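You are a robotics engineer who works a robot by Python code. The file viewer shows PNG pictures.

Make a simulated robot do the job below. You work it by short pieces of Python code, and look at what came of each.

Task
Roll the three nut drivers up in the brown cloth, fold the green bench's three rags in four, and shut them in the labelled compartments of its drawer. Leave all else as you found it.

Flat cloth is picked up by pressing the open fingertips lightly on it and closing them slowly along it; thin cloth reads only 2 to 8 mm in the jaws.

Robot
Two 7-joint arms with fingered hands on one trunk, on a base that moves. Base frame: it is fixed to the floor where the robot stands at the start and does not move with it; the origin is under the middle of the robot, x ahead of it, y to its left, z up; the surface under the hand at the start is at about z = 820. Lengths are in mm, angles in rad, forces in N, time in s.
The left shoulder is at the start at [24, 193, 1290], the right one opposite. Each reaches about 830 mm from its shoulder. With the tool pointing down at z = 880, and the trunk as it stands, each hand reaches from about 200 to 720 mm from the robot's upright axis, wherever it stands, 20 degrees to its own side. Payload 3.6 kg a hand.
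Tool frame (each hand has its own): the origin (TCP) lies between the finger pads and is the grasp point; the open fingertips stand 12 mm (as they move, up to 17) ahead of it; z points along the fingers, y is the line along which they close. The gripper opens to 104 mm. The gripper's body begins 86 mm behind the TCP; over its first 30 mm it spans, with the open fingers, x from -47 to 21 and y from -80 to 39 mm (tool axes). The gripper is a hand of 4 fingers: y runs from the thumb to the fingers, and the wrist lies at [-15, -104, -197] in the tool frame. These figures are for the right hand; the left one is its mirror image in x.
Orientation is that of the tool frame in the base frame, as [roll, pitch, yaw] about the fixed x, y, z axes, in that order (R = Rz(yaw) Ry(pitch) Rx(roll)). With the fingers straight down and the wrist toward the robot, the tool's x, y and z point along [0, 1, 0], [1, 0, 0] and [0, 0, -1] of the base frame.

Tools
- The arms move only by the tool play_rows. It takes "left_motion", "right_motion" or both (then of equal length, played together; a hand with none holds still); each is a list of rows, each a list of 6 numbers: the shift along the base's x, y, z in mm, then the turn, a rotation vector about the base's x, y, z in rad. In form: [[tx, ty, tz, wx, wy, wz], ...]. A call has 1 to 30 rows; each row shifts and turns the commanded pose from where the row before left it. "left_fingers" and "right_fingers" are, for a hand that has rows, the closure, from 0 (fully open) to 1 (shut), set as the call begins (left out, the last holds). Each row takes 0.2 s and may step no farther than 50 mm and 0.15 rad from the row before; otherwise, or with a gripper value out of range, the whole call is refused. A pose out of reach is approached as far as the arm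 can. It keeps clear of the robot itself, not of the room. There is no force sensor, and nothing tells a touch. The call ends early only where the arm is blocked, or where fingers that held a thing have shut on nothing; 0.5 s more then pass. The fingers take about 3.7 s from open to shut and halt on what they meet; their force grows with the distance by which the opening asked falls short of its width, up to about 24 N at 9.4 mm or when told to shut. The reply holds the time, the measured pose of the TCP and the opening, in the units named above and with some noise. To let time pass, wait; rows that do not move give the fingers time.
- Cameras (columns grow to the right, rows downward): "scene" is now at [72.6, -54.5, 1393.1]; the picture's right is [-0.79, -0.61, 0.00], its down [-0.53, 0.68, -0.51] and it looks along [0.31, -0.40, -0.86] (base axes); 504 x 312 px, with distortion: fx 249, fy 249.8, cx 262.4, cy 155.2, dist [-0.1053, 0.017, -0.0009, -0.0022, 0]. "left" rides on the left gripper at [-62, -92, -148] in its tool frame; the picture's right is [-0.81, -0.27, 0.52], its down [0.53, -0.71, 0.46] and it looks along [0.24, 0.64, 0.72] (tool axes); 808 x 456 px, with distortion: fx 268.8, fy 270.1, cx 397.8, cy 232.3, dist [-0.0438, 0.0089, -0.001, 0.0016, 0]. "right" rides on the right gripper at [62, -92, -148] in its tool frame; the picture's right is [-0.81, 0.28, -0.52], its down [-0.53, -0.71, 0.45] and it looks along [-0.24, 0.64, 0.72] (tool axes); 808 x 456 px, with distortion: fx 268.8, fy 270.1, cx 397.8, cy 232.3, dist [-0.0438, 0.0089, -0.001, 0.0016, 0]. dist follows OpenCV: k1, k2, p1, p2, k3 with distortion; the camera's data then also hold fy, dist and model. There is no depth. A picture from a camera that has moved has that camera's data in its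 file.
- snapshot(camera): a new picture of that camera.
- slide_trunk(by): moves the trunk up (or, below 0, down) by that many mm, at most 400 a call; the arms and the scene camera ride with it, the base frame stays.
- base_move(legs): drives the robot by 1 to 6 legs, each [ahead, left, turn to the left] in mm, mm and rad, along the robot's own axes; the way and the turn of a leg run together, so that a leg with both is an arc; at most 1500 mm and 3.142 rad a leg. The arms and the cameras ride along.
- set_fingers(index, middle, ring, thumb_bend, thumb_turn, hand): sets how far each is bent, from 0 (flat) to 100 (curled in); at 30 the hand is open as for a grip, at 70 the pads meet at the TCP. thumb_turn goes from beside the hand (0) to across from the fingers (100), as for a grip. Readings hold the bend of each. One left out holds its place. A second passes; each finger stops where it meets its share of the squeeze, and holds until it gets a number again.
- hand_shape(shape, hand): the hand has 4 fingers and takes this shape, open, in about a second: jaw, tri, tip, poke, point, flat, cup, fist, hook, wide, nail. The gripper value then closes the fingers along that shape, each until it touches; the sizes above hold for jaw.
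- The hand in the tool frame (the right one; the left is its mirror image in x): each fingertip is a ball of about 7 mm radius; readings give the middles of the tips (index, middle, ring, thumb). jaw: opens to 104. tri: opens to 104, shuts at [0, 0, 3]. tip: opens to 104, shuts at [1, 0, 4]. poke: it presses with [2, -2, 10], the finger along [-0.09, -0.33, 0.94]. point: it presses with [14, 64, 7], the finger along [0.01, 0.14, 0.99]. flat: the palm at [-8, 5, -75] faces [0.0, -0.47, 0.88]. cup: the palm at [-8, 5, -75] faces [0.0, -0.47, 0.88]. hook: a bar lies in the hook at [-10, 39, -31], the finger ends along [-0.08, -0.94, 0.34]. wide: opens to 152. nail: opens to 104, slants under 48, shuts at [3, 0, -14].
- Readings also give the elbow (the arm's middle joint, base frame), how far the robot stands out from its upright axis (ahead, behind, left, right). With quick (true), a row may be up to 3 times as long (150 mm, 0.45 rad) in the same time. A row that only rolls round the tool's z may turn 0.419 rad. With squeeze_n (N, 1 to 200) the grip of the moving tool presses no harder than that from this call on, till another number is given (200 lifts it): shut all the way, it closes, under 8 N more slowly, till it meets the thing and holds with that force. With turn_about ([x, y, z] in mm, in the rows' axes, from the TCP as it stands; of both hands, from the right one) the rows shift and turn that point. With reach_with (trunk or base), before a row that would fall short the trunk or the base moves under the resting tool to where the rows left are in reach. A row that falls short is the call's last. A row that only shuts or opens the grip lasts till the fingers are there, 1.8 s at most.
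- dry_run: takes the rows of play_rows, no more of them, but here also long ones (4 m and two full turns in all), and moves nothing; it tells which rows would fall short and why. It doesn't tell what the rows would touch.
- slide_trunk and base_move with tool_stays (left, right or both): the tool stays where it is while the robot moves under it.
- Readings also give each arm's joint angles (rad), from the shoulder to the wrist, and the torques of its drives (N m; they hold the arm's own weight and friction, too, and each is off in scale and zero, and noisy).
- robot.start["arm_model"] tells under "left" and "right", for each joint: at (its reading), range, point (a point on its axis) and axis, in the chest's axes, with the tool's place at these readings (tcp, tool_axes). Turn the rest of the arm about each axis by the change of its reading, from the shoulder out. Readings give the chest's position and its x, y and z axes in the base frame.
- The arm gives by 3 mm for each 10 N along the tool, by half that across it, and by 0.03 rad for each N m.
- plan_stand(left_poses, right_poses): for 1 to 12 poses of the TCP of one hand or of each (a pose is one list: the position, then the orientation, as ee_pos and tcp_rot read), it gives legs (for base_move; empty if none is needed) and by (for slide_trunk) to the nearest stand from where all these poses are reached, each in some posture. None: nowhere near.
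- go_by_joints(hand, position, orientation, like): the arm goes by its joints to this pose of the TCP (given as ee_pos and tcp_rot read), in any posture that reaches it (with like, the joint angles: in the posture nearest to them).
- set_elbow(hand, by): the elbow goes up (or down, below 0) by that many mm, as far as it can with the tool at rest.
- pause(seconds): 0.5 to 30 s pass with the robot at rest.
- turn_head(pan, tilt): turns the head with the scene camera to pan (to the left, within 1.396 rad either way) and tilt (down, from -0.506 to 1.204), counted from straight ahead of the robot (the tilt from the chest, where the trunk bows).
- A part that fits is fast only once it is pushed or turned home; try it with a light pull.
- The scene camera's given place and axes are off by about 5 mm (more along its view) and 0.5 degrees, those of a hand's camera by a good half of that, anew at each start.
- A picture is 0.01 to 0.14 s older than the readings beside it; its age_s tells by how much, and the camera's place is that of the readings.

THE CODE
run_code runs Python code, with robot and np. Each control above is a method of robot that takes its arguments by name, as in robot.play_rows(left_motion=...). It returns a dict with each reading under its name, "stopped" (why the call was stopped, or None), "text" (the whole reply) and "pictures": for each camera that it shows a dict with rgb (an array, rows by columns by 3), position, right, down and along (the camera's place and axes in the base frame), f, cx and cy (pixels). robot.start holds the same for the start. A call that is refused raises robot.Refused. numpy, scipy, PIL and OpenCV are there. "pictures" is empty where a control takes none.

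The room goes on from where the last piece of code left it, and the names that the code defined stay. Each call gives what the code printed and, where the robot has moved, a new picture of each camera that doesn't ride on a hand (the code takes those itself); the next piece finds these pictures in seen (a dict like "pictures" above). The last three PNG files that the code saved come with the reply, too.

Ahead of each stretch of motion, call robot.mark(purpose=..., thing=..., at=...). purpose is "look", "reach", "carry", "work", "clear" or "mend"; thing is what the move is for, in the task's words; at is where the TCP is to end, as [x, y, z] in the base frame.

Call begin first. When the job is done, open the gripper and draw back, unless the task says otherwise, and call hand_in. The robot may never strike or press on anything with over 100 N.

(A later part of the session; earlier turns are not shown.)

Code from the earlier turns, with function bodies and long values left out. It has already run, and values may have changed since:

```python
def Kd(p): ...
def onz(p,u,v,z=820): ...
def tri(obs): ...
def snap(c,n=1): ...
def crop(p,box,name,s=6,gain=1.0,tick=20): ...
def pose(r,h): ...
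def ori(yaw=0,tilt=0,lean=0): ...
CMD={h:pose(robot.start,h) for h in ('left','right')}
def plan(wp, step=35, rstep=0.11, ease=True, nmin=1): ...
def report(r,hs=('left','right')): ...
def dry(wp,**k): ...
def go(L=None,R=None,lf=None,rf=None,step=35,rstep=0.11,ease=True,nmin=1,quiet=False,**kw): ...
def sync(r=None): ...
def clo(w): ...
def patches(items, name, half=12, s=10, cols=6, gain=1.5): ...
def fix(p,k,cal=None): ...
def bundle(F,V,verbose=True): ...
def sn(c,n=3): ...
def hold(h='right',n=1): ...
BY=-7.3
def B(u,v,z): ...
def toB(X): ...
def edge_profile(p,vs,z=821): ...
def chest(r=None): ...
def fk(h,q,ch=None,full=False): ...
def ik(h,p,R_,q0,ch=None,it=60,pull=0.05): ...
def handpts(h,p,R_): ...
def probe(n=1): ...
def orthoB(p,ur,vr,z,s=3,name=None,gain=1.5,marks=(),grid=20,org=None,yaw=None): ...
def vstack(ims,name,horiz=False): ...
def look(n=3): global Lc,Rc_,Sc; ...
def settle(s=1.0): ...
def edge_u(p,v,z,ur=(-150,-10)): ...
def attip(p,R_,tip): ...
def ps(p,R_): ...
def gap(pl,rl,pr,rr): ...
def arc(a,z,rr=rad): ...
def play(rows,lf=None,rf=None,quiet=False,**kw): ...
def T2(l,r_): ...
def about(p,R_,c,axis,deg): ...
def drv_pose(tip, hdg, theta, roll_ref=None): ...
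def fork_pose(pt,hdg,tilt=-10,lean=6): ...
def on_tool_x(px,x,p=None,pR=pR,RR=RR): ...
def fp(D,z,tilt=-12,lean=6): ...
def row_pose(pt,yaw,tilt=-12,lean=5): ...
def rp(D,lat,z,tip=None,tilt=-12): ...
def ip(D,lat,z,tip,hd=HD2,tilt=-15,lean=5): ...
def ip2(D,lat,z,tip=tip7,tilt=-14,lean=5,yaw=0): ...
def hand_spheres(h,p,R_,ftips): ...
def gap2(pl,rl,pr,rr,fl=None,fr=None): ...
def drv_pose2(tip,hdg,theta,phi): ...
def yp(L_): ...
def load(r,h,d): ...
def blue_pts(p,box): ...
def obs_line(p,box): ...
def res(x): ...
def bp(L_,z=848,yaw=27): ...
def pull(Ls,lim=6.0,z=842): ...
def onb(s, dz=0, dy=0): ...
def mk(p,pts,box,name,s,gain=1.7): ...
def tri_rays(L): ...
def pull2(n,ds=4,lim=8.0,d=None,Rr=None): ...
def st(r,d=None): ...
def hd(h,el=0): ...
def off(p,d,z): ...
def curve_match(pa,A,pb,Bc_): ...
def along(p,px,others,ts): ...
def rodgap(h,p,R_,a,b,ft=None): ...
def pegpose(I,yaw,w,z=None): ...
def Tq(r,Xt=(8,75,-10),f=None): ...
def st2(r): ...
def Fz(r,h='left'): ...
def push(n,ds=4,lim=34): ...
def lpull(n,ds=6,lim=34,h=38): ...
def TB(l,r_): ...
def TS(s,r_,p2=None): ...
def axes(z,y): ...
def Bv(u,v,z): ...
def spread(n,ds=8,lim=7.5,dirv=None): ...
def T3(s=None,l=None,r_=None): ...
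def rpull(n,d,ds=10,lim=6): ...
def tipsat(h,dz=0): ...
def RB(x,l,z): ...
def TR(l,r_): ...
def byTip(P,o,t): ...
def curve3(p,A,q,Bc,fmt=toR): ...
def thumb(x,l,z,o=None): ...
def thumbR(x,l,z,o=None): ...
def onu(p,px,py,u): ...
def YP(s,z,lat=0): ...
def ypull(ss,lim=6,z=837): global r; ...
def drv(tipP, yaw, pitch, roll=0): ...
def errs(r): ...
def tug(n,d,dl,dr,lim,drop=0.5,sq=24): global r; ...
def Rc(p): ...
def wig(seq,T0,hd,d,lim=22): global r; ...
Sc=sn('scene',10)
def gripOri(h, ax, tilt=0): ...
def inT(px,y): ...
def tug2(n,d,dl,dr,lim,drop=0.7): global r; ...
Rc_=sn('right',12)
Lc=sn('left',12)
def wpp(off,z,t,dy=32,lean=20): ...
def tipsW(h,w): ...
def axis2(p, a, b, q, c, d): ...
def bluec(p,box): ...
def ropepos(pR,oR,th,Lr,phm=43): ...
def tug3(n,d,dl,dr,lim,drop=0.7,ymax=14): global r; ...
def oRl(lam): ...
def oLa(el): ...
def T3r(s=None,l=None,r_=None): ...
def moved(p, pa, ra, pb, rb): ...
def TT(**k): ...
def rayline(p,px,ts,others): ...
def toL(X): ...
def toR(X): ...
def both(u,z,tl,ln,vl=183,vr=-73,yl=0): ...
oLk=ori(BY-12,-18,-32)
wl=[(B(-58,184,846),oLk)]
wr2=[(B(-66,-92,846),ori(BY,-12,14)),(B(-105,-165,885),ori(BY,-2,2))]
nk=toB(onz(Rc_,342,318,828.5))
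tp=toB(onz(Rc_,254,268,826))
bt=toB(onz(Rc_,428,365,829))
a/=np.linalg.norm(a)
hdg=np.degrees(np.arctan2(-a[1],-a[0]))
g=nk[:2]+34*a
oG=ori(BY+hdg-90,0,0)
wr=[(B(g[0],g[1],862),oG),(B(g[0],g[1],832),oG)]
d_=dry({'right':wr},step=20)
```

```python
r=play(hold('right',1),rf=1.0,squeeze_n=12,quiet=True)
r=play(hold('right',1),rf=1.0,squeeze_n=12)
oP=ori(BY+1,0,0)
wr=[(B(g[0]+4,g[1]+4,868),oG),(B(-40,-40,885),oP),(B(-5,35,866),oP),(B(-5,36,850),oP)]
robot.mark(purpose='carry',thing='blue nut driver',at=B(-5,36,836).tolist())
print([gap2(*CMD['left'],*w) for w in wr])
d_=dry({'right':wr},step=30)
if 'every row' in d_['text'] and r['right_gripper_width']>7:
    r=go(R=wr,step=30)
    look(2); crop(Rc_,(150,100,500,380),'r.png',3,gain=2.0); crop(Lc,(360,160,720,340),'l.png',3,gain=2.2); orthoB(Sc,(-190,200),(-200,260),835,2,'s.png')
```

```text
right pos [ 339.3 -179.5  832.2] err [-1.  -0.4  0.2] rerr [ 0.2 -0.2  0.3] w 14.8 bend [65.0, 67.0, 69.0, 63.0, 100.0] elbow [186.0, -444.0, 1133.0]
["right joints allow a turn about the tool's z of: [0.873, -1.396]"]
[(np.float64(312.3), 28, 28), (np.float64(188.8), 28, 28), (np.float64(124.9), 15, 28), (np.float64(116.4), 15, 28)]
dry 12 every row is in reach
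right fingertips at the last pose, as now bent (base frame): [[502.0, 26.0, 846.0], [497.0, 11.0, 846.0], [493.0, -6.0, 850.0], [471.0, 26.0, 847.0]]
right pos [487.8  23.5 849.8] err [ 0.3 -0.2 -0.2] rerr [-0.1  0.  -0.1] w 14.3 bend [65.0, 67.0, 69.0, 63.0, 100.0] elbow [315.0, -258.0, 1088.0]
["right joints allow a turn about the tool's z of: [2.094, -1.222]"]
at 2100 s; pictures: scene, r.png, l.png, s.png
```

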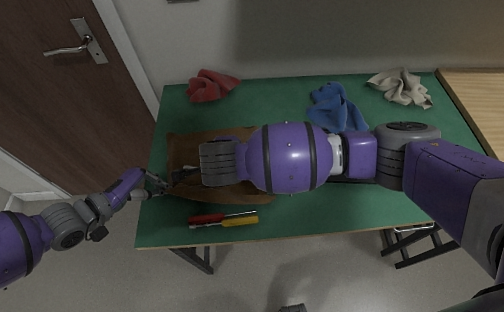

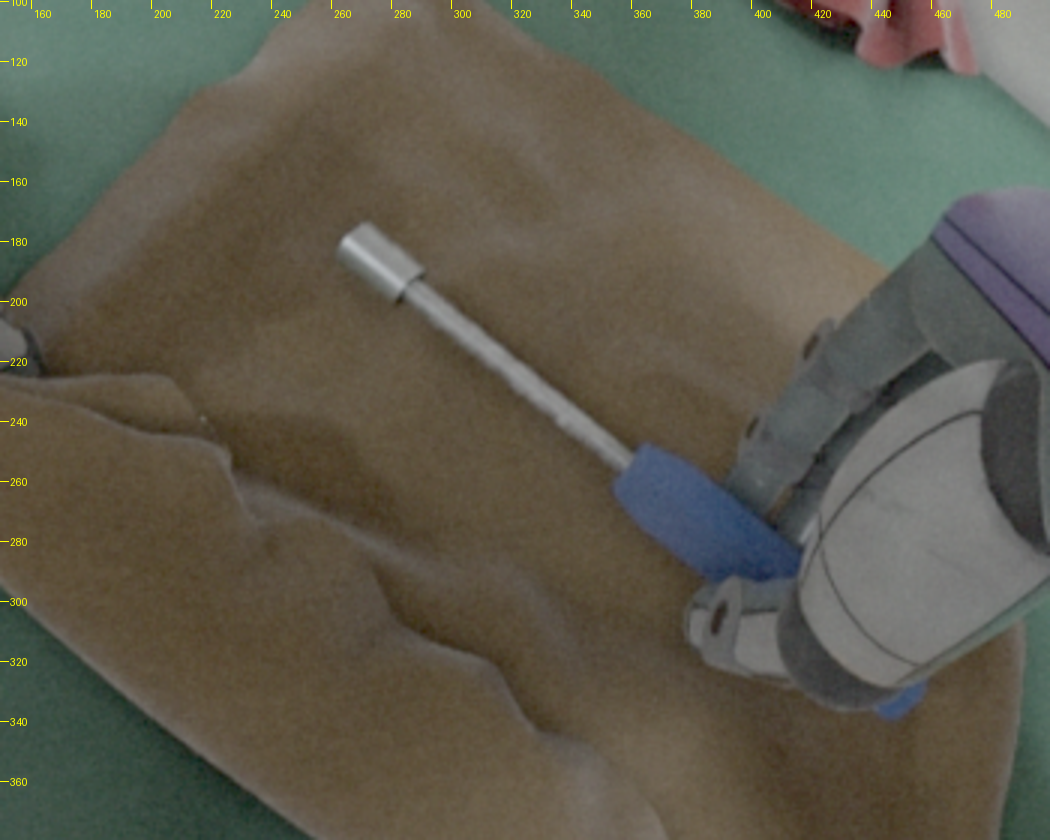

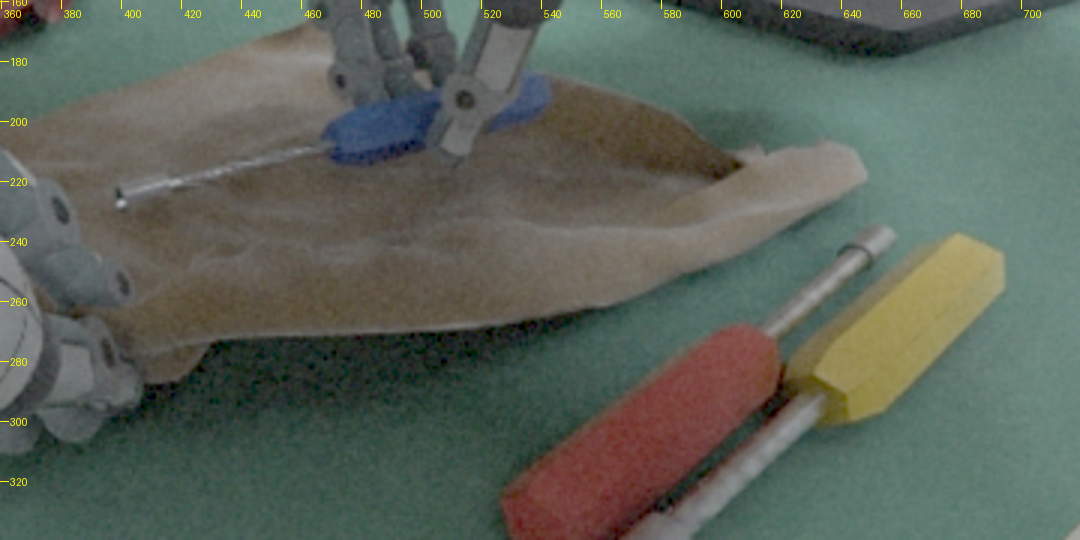

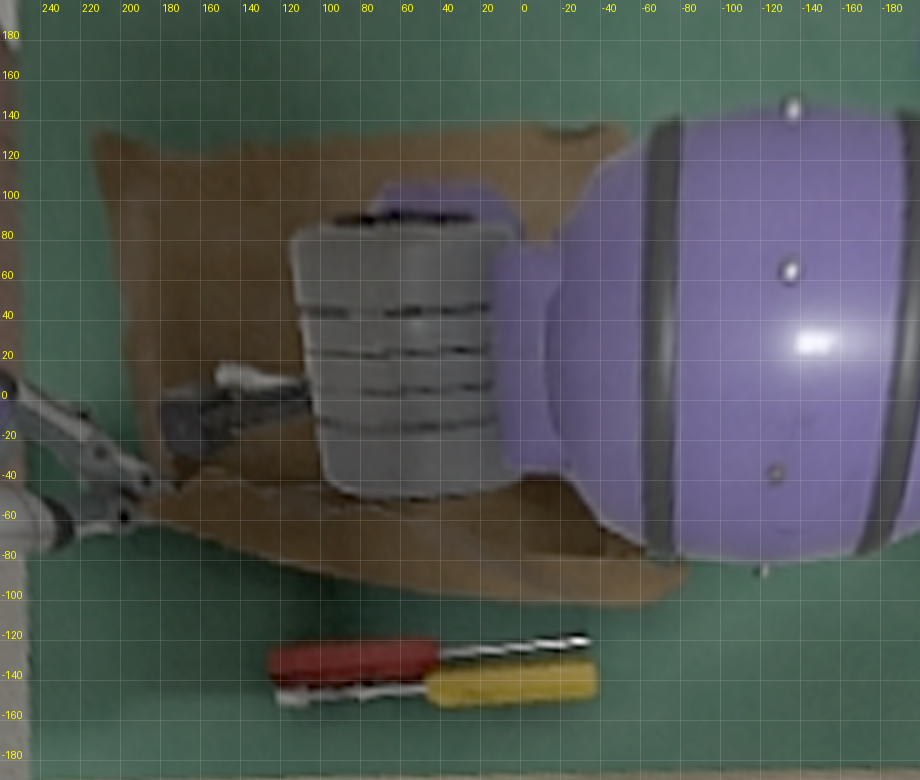

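```python
tp=T3(None,(400,226),(264.5,180)); nk=T3(None,(469,209),(358,256)); print(tp,nk)
dv=tp[0]-nk[0]; hdg=np.degrees(np.arctan2(dv[1],dv[0])); print(hdg)
cor=float(np.clip(91-hdg,-8,8))
oP2=ori(BY+1+cor,0,0)
wr=[(B(-6,36,836),oP2)]
d_=dry({'right':wr},step=30)
if 'every row' in d_['text']:
    r=go(R=wr,step=8)
    r=play(hold('right',1),rf=clo(28))
    look(2); crop(Rc_,(150,100,500,380),'r.png',3,gain=2.0); crop(Lc,(360,160,720,340),'l.png',3,gain=2.2)
```

```text
(array([  7., 145., 848.]), array([0.2, 0.2]), 75) (array([ -1.,  69., 845.]), array([1.2, 1.2]), 128)
83.99099404250548
dry 2 every row is in reach
right fingertips at the last pose, as now bent (base frame): [[499.0, 28.0, 832.0], [497.0, 12.0, 832.0], [496.0, -5.0, 836.0], [469.0, 23.0, 833.0]]
right pos [486.2  23.  835.8] err [-0.3 -0.9 -0.2] rerr [ 0.  -0.1 -0.1] w 14.3 bend [66.0, 67.0, 68.0, 63.0, 100.0] elbow [311.0, -268.0, 1088.0]
["right joints allow a turn about the tool's z of: [2.094, -1.047]"]
right pos [486.3  22.9 835.9] err [-0.2 -1.  -0.1] rerr [ 0.  -0.1  0.4] w 25.8 bend [60.0, 59.0, 59.0, 60.0, 100.0] elbow [311.0, -269.0, 1089.1]
["right joints allow a turn about the tool's z of: [2.094, -1.047]"]
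at 2103 s; pictures: scene, r.png, l.png
```

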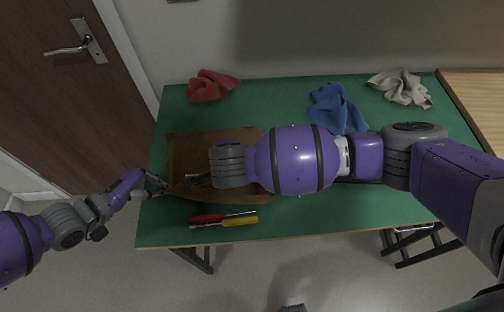

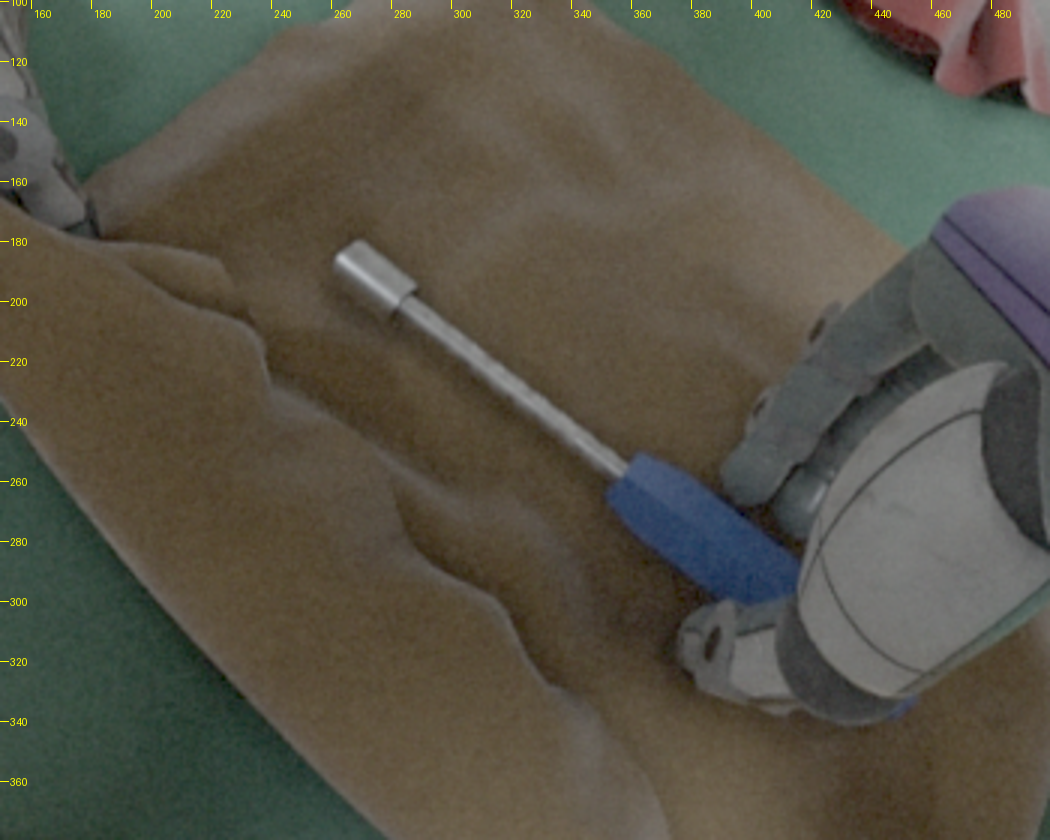

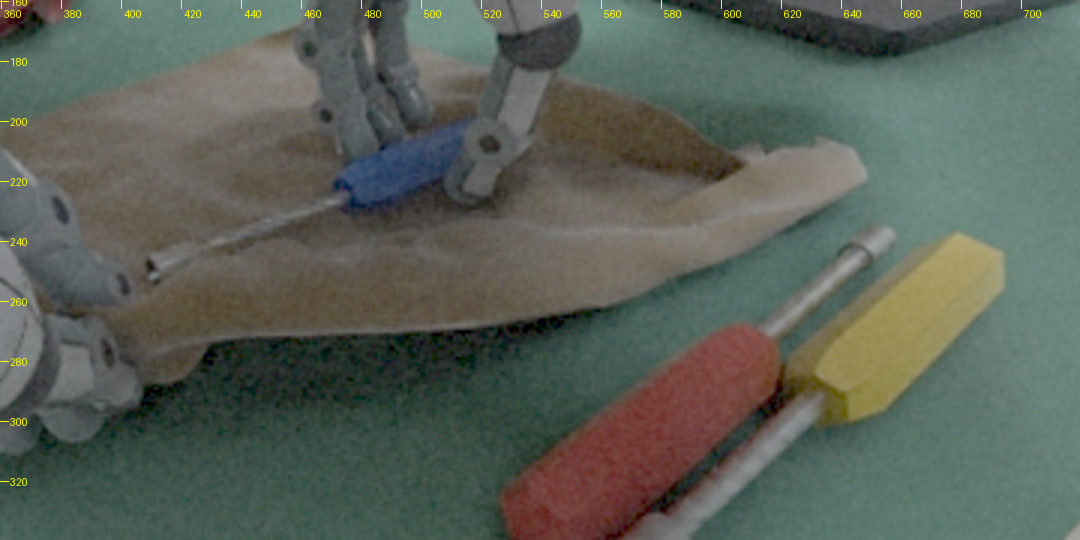

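```python
robot.mark(purpose='reach',thing='red nut driver',at=B(-116,82,832).tolist())
oG=ori(BY+4,0,0)
wr=[(B(-8,36,872),oP2),(B(-70,60,885),oG),(B(-122,84,868),oG)]
print([gap2(*CMD['left'],*w) for w in wr+[(B(-116,84,832),oG)]])
d_=dry({'right':wr},step=30)
if 'every row' in d_['text'] and min(gap2(*CMD['left'],*w)[0] for w in wr)>12:
    r=go(R=wr,step=30,rf=clo(30))
    look(2); crop(Rc_,(250,200,530,420),'r.png',4,gain=2.0); crop(Lc,(400,160,720,380),'l.png',3,gain=2.2)
```

```text
[(np.float64(128.1), 0, 33), (np.float64(95.8), 28, 28), (np.float64(69.8), 28, 28), (np.float64(58.3), 28, 28)]
dry 7 every row is in reach
right fingertips at the last pose, as now bent (base frame): [[399.0, 89.0, 864.0], [398.0, 73.0, 864.0], [397.0, 57.0, 867.0], [355.0, 86.0, 865.0]]
right pos [377.4  84.9 867.9] err [-0.2 -1.3 -0.1] rerr [-0.  -0.5  0.1] w 29.1 bend [58.0, 58.0, 59.0, 59.0, 100.0] elbow [300.0, -212.0, 1064.0]
["right joints allow a turn about the tool's z of: [0.349, -1.571]"]
at 2105 s; pictures: scene, r.png, l.png
```

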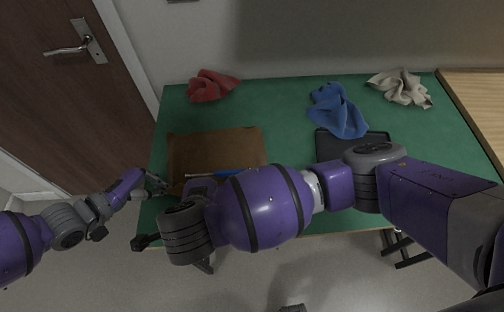

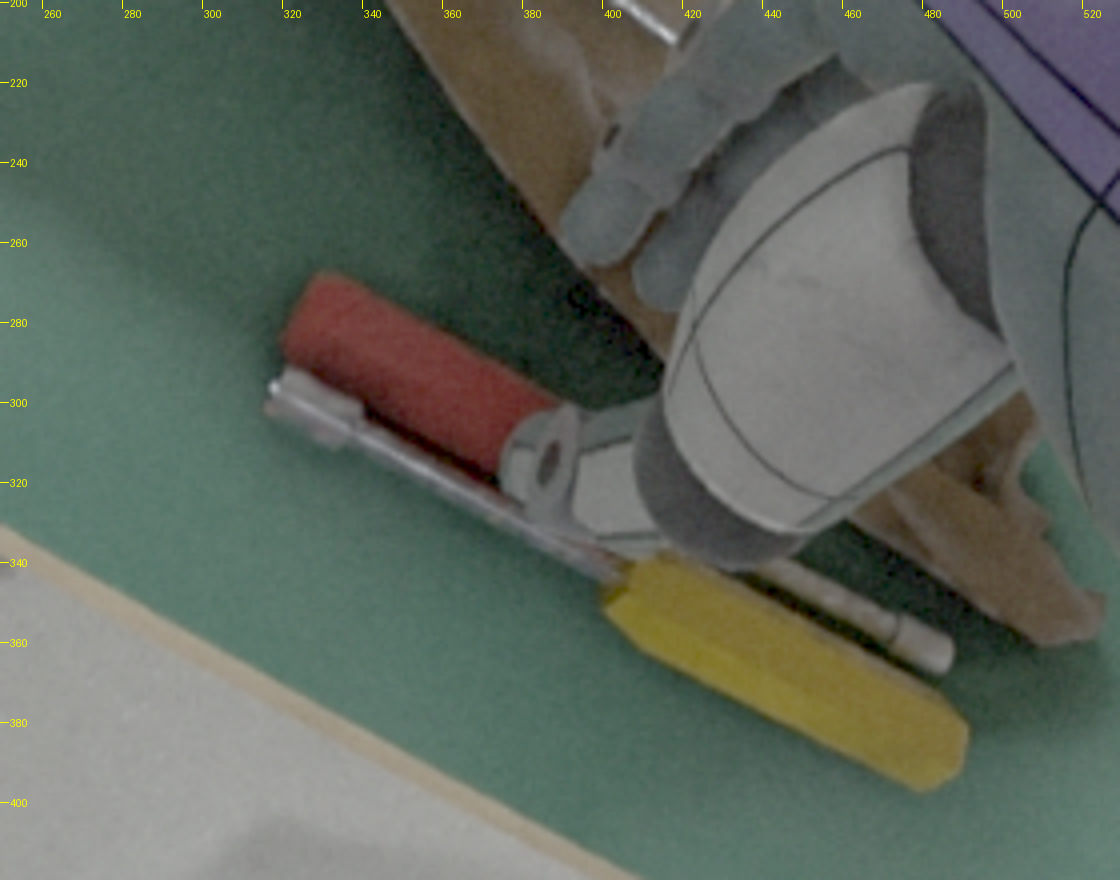

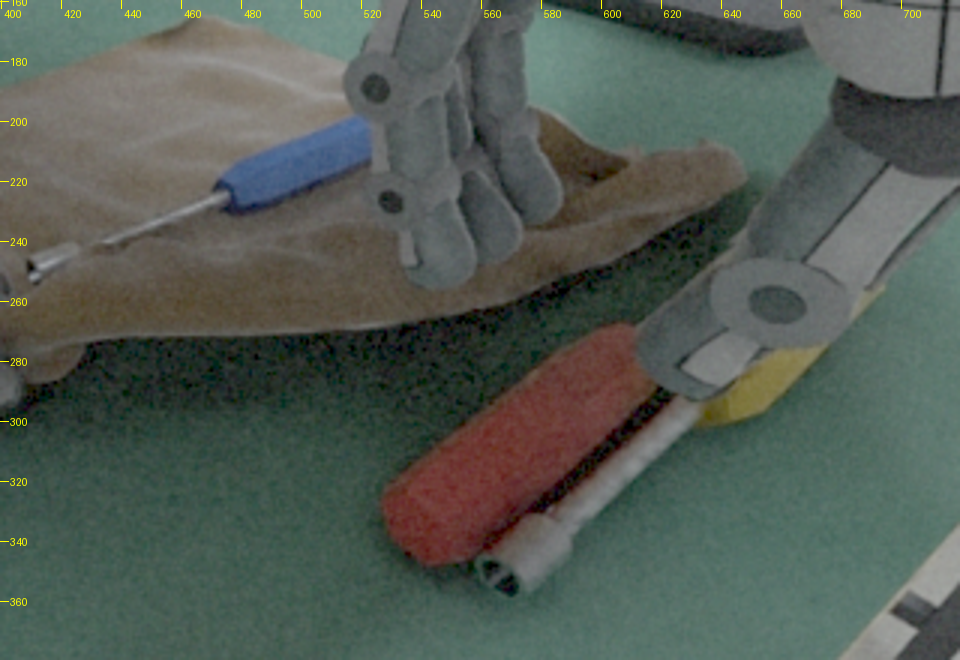

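```python
print('red butt',T3(None,(540,336),(326,279)))
print('yel tip',T3(None,(565,352),(317,298)))
print('yel neck',toB(onz(Rc_,403,343,828)).round(),'yel butt',toB(onz(Rc_,486,388,829)).round())
print('red tip',toB(onz(Rc_,486,363,826)).round(), 'red mid',toB(onz(Rc_,365,301,829)).round(),'shaft',toB(onz(Rc_,370,324,827)).round())
print('cloth edge',[toB(onz(Rc_,395,265,z)).round() for z in (825,835,845)])
print([toB(t).round() for t in tipsat('right')])
```

```text
red butt (array([-130.,  123.,  826.]), array([0., 0.]), 97)
yel tip (array([-145.,  121.,  827.]), array([0.7, 0.7]), 110)
yel neck [-141.   46.  828.] yel butt [-136.  -42.  829.]
red tip [-114.  -42.  826.] red mid [-129.   89.  829.] shaft [-141.   77.  827.]
cloth edge [array([-81.,  77., 825.]), array([-89.,  80., 835.]), array([-96.,  83., 845.])]
[array([-101.,   91.,  864.]), array([-100.,   74.,  864.]), array([-98.,  58., 868.]), array([-145.,   83.,  865.])]
at 2105 s; pictures: none, as the robot has not moved
```

```python
oG=ori(BY+3,0,0)
tt=np.array([0,-20.3,2.5])
wr=[(byTip(B(-147,84,852),oG,tt),oG),(byTip(B(-146,84,839),oG,tt),oG),(byTip(B(-130,85,837),oG,tt),oG),(byTip(B(-130.5,85,830),oG,tt),oG)]
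print([toB(w[0]).round(1) for w in wr])
d_=dry({'right':wr},step=30)
if 'every row' in d_['text']:
    r=go(R=wr[:2],step=12,rf=clo(25),quiet=True)
    r=go(R=wr[2:],step=5)
    look(2); crop(Rc_,(250,200,530,420),'r.png',4,gain=2.0); crop(Lc,(400,160,720,380),'l.png',3,gain=2.2)
```

```text
[array([-126.7,   85.1,  854.5]), array([-125.7,   85.1,  841.5]), array([-109.7,   86.1,  839.5]), array([-110.2,   86.1,  832.5])]
dry 2 every row is in reach
right fingertips at the last pose, as now bent (base frame): [[412.0, 90.0, 829.0], [411.0, 73.0, 829.0], [409.0, 57.0, 832.0], [366.0, 87.0, 829.0]]
right pos [389.8  85.7 832.7] err [ 0.3 -1.1  0.2] rerr [-0.  -0.3  0.4] w 25.8 bend [60.0, 61.0, 60.0, 60.0, 100.0] elbow [294.0, -210.0, 1058.0]
["right joints allow a turn about the tool's z of: [0.698, -1.745]"]
at 2108 s; pictures: scene, r.png, l.png
```

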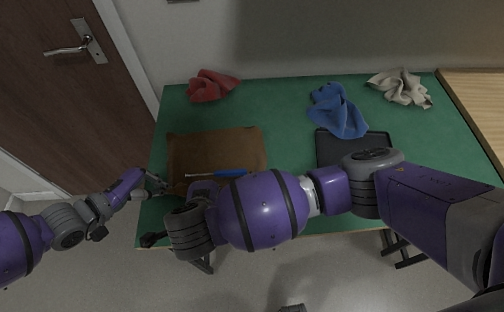

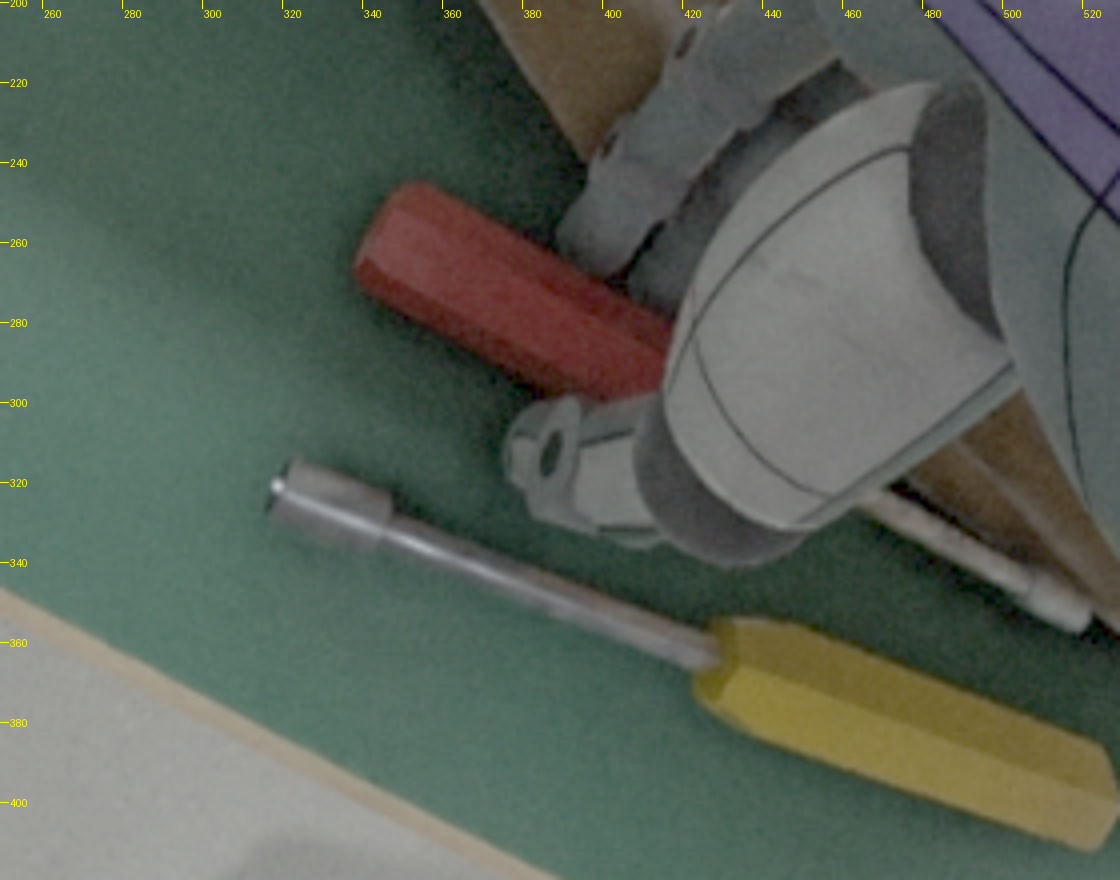

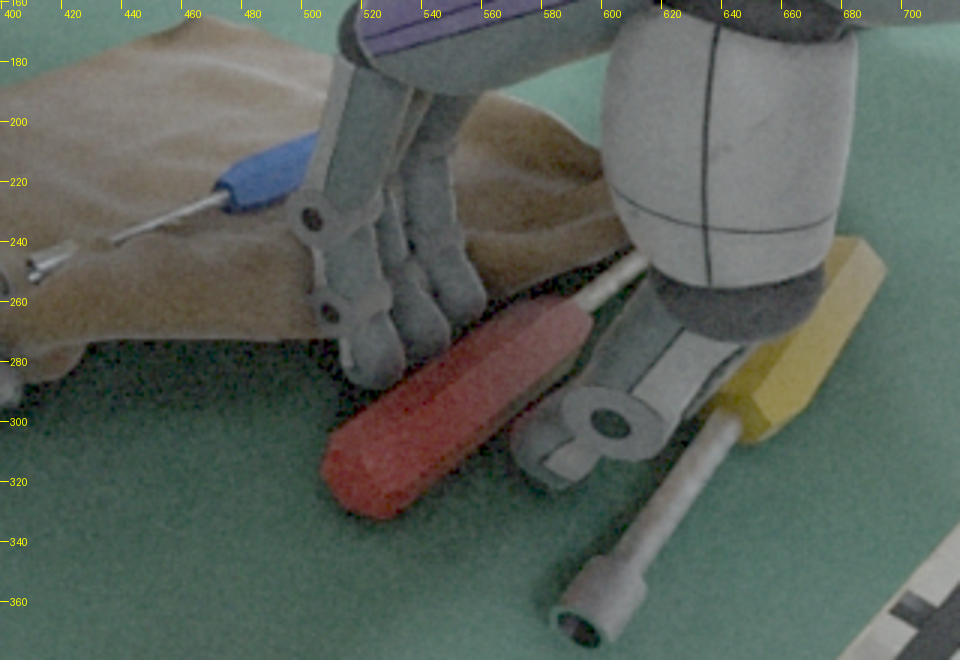

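```python
r=play(hold('right',1),rf=1.0,squeeze_n=12,quiet=True)
r=play(hold('right',1),rf=1.0,squeeze_n=12)
robot.mark(purpose='carry',thing='red nut driver',at=B(13,112,843).tolist())
wr=[(B(-120,85,848),oG),(B(-118,86,880),oG)]
d_=dry({'right':wr},step=30)
if 'every row' in d_['text'] and r['right_gripper_width']>7:
    r=go(R=wr,step=14)
    look(2); crop(Rc_,(250,200,600,440),'r.png',3,gain=2.0); crop(Lc,(400,100,760,380),'l.png',3,gain=2.2)
```

```text
right pos [389.8  85.5 832.7] err [ 0.3 -1.3  0.2] rerr [-0.  -0.3  0.4] w 16.0 bend [66.0, 66.0, 67.0, 63.0, 100.0] elbow [294.0, -210.0, 1058.0]
["right joints allow a turn about the tool's z of: [0.698, -1.745]"]
dry 2 every row is in reach
right fingertips at the last pose, as now bent (base frame): [[395.0, 91.0, 876.0], [394.0, 75.0, 876.0], [392.0, 59.0, 880.0], [366.0, 89.0, 877.0]]
right pos [381.8  85.8 879.9] err [ 0.  -1.9 -0.1] rerr [-0.  -0.3  0.3] w 15.7 bend [66.0, 66.0, 67.0, 63.0, 100.0] elbow [304.0, -210.0, 1068.0]
["right joints allow a turn about the tool's z of: [0.349, -1.571]"]
at 2111 s; pictures: scene, r.png, l.png
```

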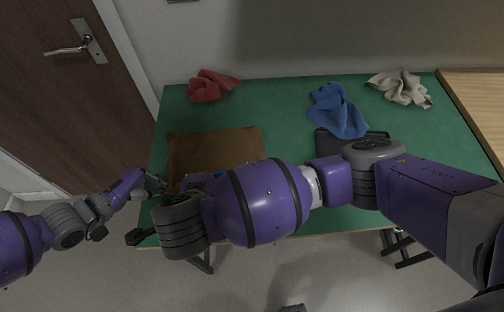

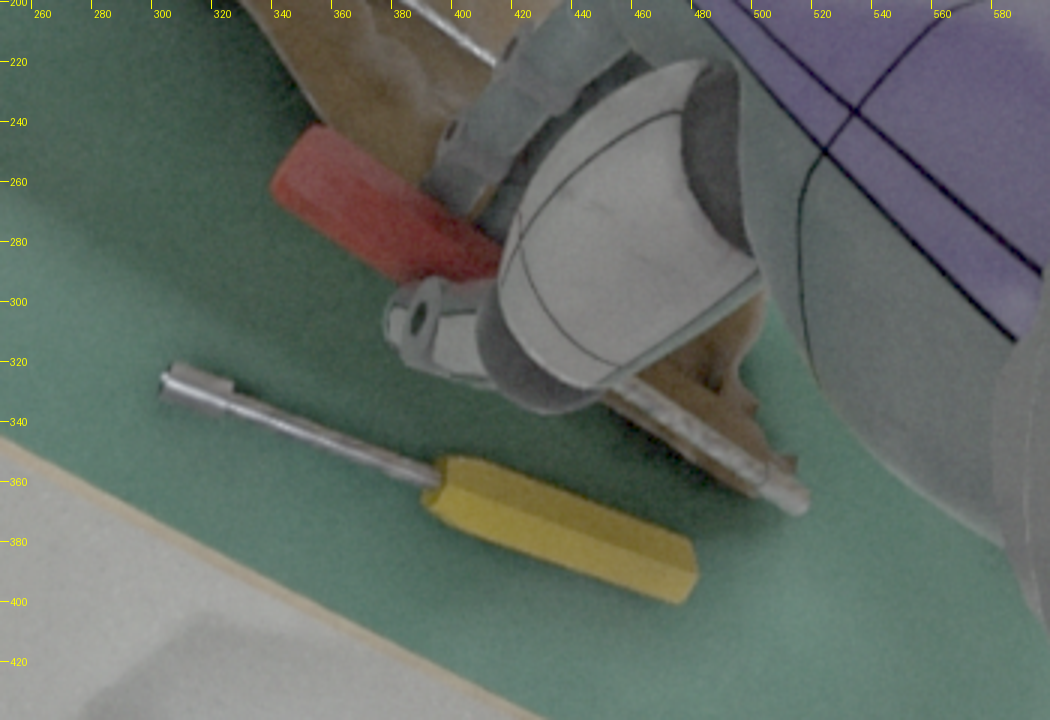

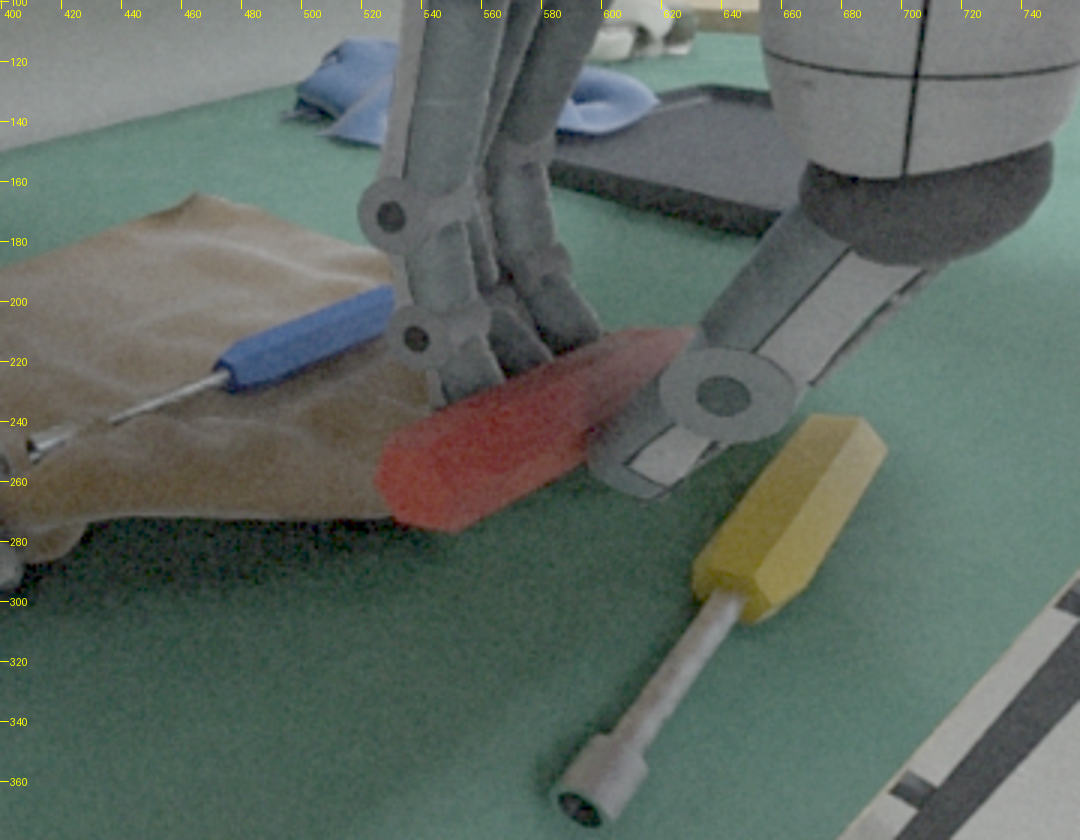

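```python
zc=CMD['right'][0][2]
b_=onz(Rc_,349,252,zc-3.5); t_=onz(Rc_,516,367,zc-6)
print(toR(b_),toR(t_),T3(None,(541,260),(349,252)))
dv=toB(b_)-toB(t_); hdg=np.degrees(np.arctan2(dv[1],dv[0])); print(hdg)
bl_n=T3(None,(473,225),None) if False else None
oP=ori(BY+3+float(np.clip(91-hdg,-8,8)),0,0)
wr=[(B(-50,105,888),oP),(B(14,121,868),oP),(B(14,121,852),oP)]
print([gap2(*CMD['left'],*w) for w in wr+[(B(14,121,843),oP)]])
d_=dry({'right':wr},step=30)
if 'every row' in d_['text'] and min(gap2(*CMD['left'],*w)[0] for w in wr)>12:
    r=go(R=wr,step=26)
    look(2); crop(Rc_,(250,160,600,440),'r.png',3,gain=2.0); crop(Lc,(340,120,600,320),'l.png',4,gain=2.2)
```

```text
[38.  1.  4.] [-123.   -9.    6.] (array([-121.,  125.,  879.]), array([0.4, 0.4]), 92)
89.4459580593865
[(np.float64(57.4), 1, 0), (np.float64(56.4), 1, 32), (np.float64(53.8), 1, 32), (np.float64(47.5), 15, 28)]
dry 6 every row is in reach
right fingertips at the last pose, as now bent (base frame): [[530.0, 109.0, 848.0], [529.0, 93.0, 848.0], [528.0, 77.0, 852.0], [501.0, 106.0, 849.0]]
right pos [517.8 104.8 852. ] err [ 0.6 -0.8  0. ] rerr [ 0.2 -0.2 -0.1] w 15.7 bend [66.0, 66.0, 67.0, 63.0, 100.0] elbow [328.0, -179.0, 1094.0]
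["right joints allow a turn about the tool's z of: [1.047, -1.222]"]
at 2113 s; pictures: scene, r.png, l.png
```

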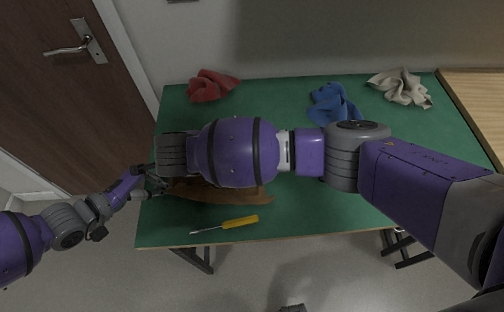

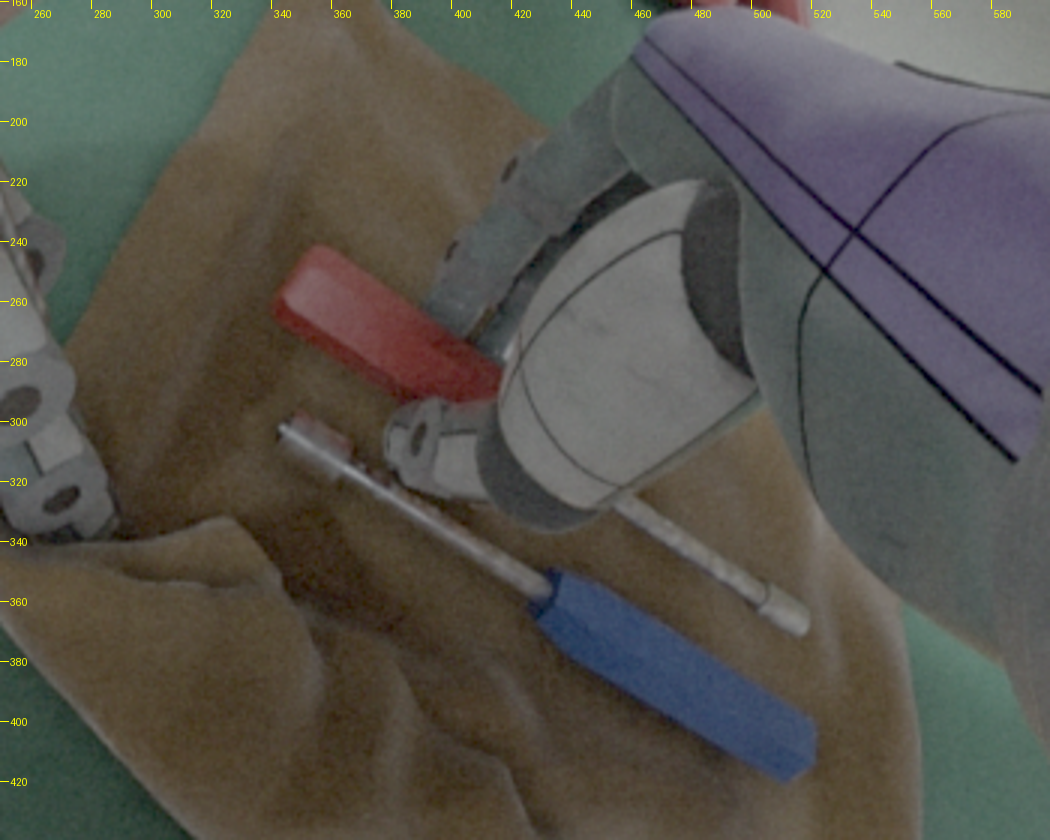

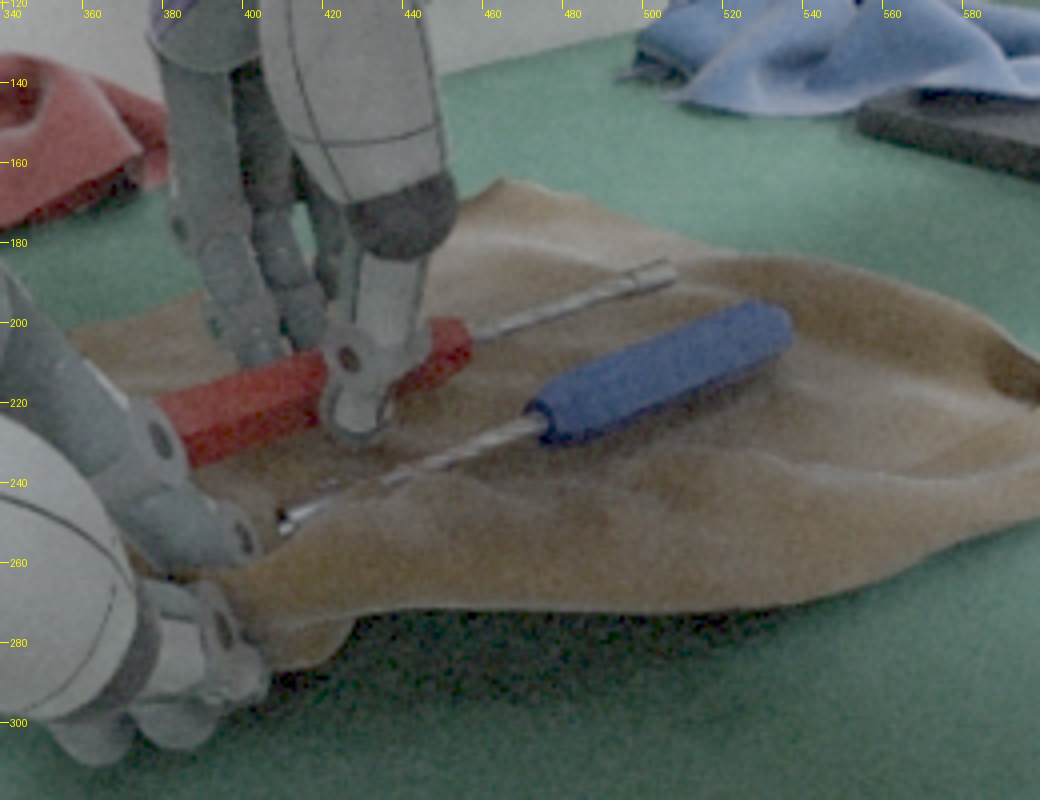

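```python
print('blue',T3(None,(410,249),(343,302)),T3(None,(473,225),(430,357)),T3(None,(532,200),(517,409)))
print('red tip',T3(None,(508,187),(517,368)))
r=go(R=[(B(13,121,844),oP)],step=5)
r=play(hold('right',1),rf=clo(28))
look(2); crop(Rc_,(250,160,600,440),'r.png',3,gain=2.0); crop(Lc,(340,120,600,320),'l.png',4,gain=2.2)
```

```text
blue (array([-11., 145., 833.]), array([0.8, 0.8]), 62) (array([-10.,  71., 832.]), array([1.4, 1.4]), 124) (array([-10., -14., 836.]), array([1.6, 1.6]), 204)
red tip (array([ 13.,   1., 848.]), array([0.8, 0.8]), 197)
right pos [516.2 104.8 844.3] err [ 0.  -1.   0.3] rerr [ 0.3 -0.2  0.1] w 15.7 bend [66.0, 66.0, 67.0, 63.0, 100.0] elbow [325.0, -178.0, 1090.0]
["right joints allow a turn about the tool's z of: [1.047, -1.222]"]
right pos [516.2 104.7 844.3] err [ 0.  -1.1  0.3] rerr [ 0.2 -0.2  0.1] w 27.7 bend [60.0, 59.0, 60.0, 59.0, 100.0] elbow [325.0, -178.0, 1090.0]
["right joints allow a turn about the tool's z of: [1.047, -1.222]"]
at 2115 s; pictures: scene, r.png, l.png
```

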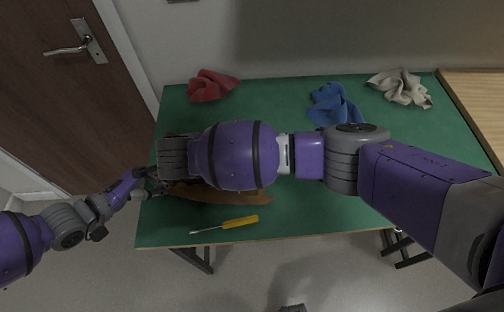

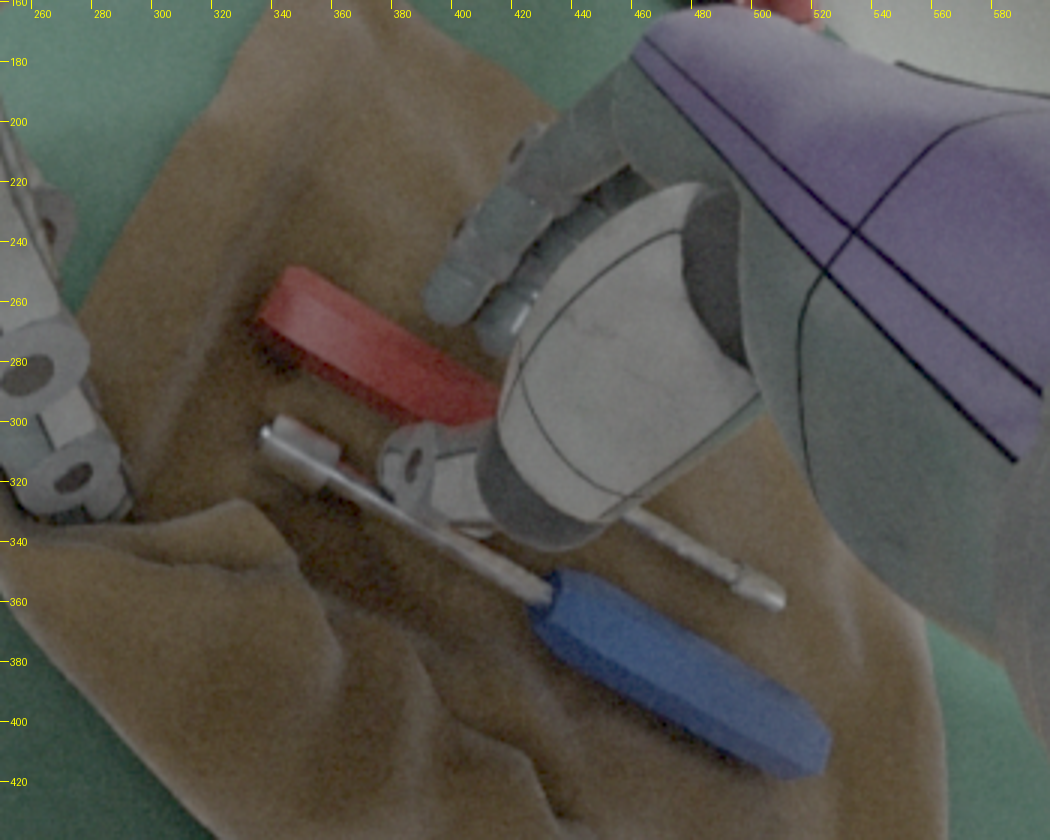

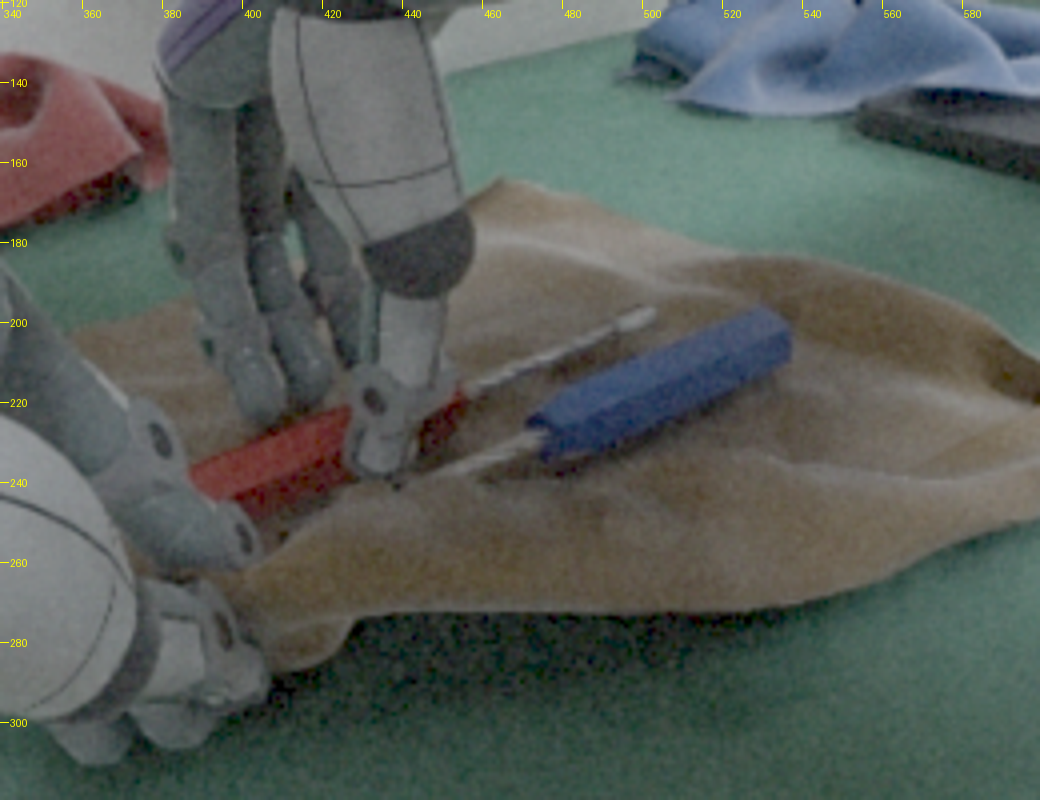

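```python
tp=toB(onz(Sc,190,232.3,827)); nk=toB(onz(Sc,223.5,224.5,829)); bt=toB(onz(Sc,258,218,829)); print(tp.round(),nk.round(),bt.round())
a=(bt-tp)[:2]; a/=np.linalg.norm(a); hdg=np.degrees(np.arctan2(-a[1],-a[0])); print(hdg)
g=nk[:2]+34*a
oG=ori(BY+hdg-90,0,0)
robot.mark(purpose='reach',thing='yellow nut driver',at=B(g[0],g[1],832).tolist())
wr=[(B(11,120,872),oP),(B(-70,60,888),oG),(B(g[0],g[1],862),oG)]
print([gap2(*CMD['left'],*w) for w in wr])
d_=dry({'right':wr},step=30)
if 'every row' in d_['text'] and min(gap2(*CMD['left'],*w)[0] for w in wr)>12:
    r=go(R=wr,step=30,rf=clo(36))
    look(2); crop(Rc_,(200,160,530,420),'r.png',3,gain=2.0); crop(Lc,(380,140,720,400),'l.png',3,gain=2.2)
```

```text
[-160.  120.  827.] [-146.   42.  829.] [-136.  -38.  829.]
98.54193272667912
[(np.float64(56.5), 1, 33), (np.float64(96.9), 0, 0), (np.float64(150.0), 28, 28)]
dry 9 every row is in reach
right fingertips at the last pose, as now bent (base frame): [[370.0, 18.0, 858.0], [370.0, 1.0, 858.0], [370.0, -15.0, 862.0], [327.0, 12.0, 859.0]]
right pos [348.6  12.7 861.9] err [-0.3 -1.3 -0.1] rerr [ 0.1 -0.3  0.3] w 36.1 bend [56.0, 56.0, 57.0, 56.0, 100.0] elbow [283.0, -292.0, 1069.0]
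["right joints allow a turn about the tool's z of: [1.047, -1.745]"]
at 2117 s; pictures: scene, r.png, l.png
```

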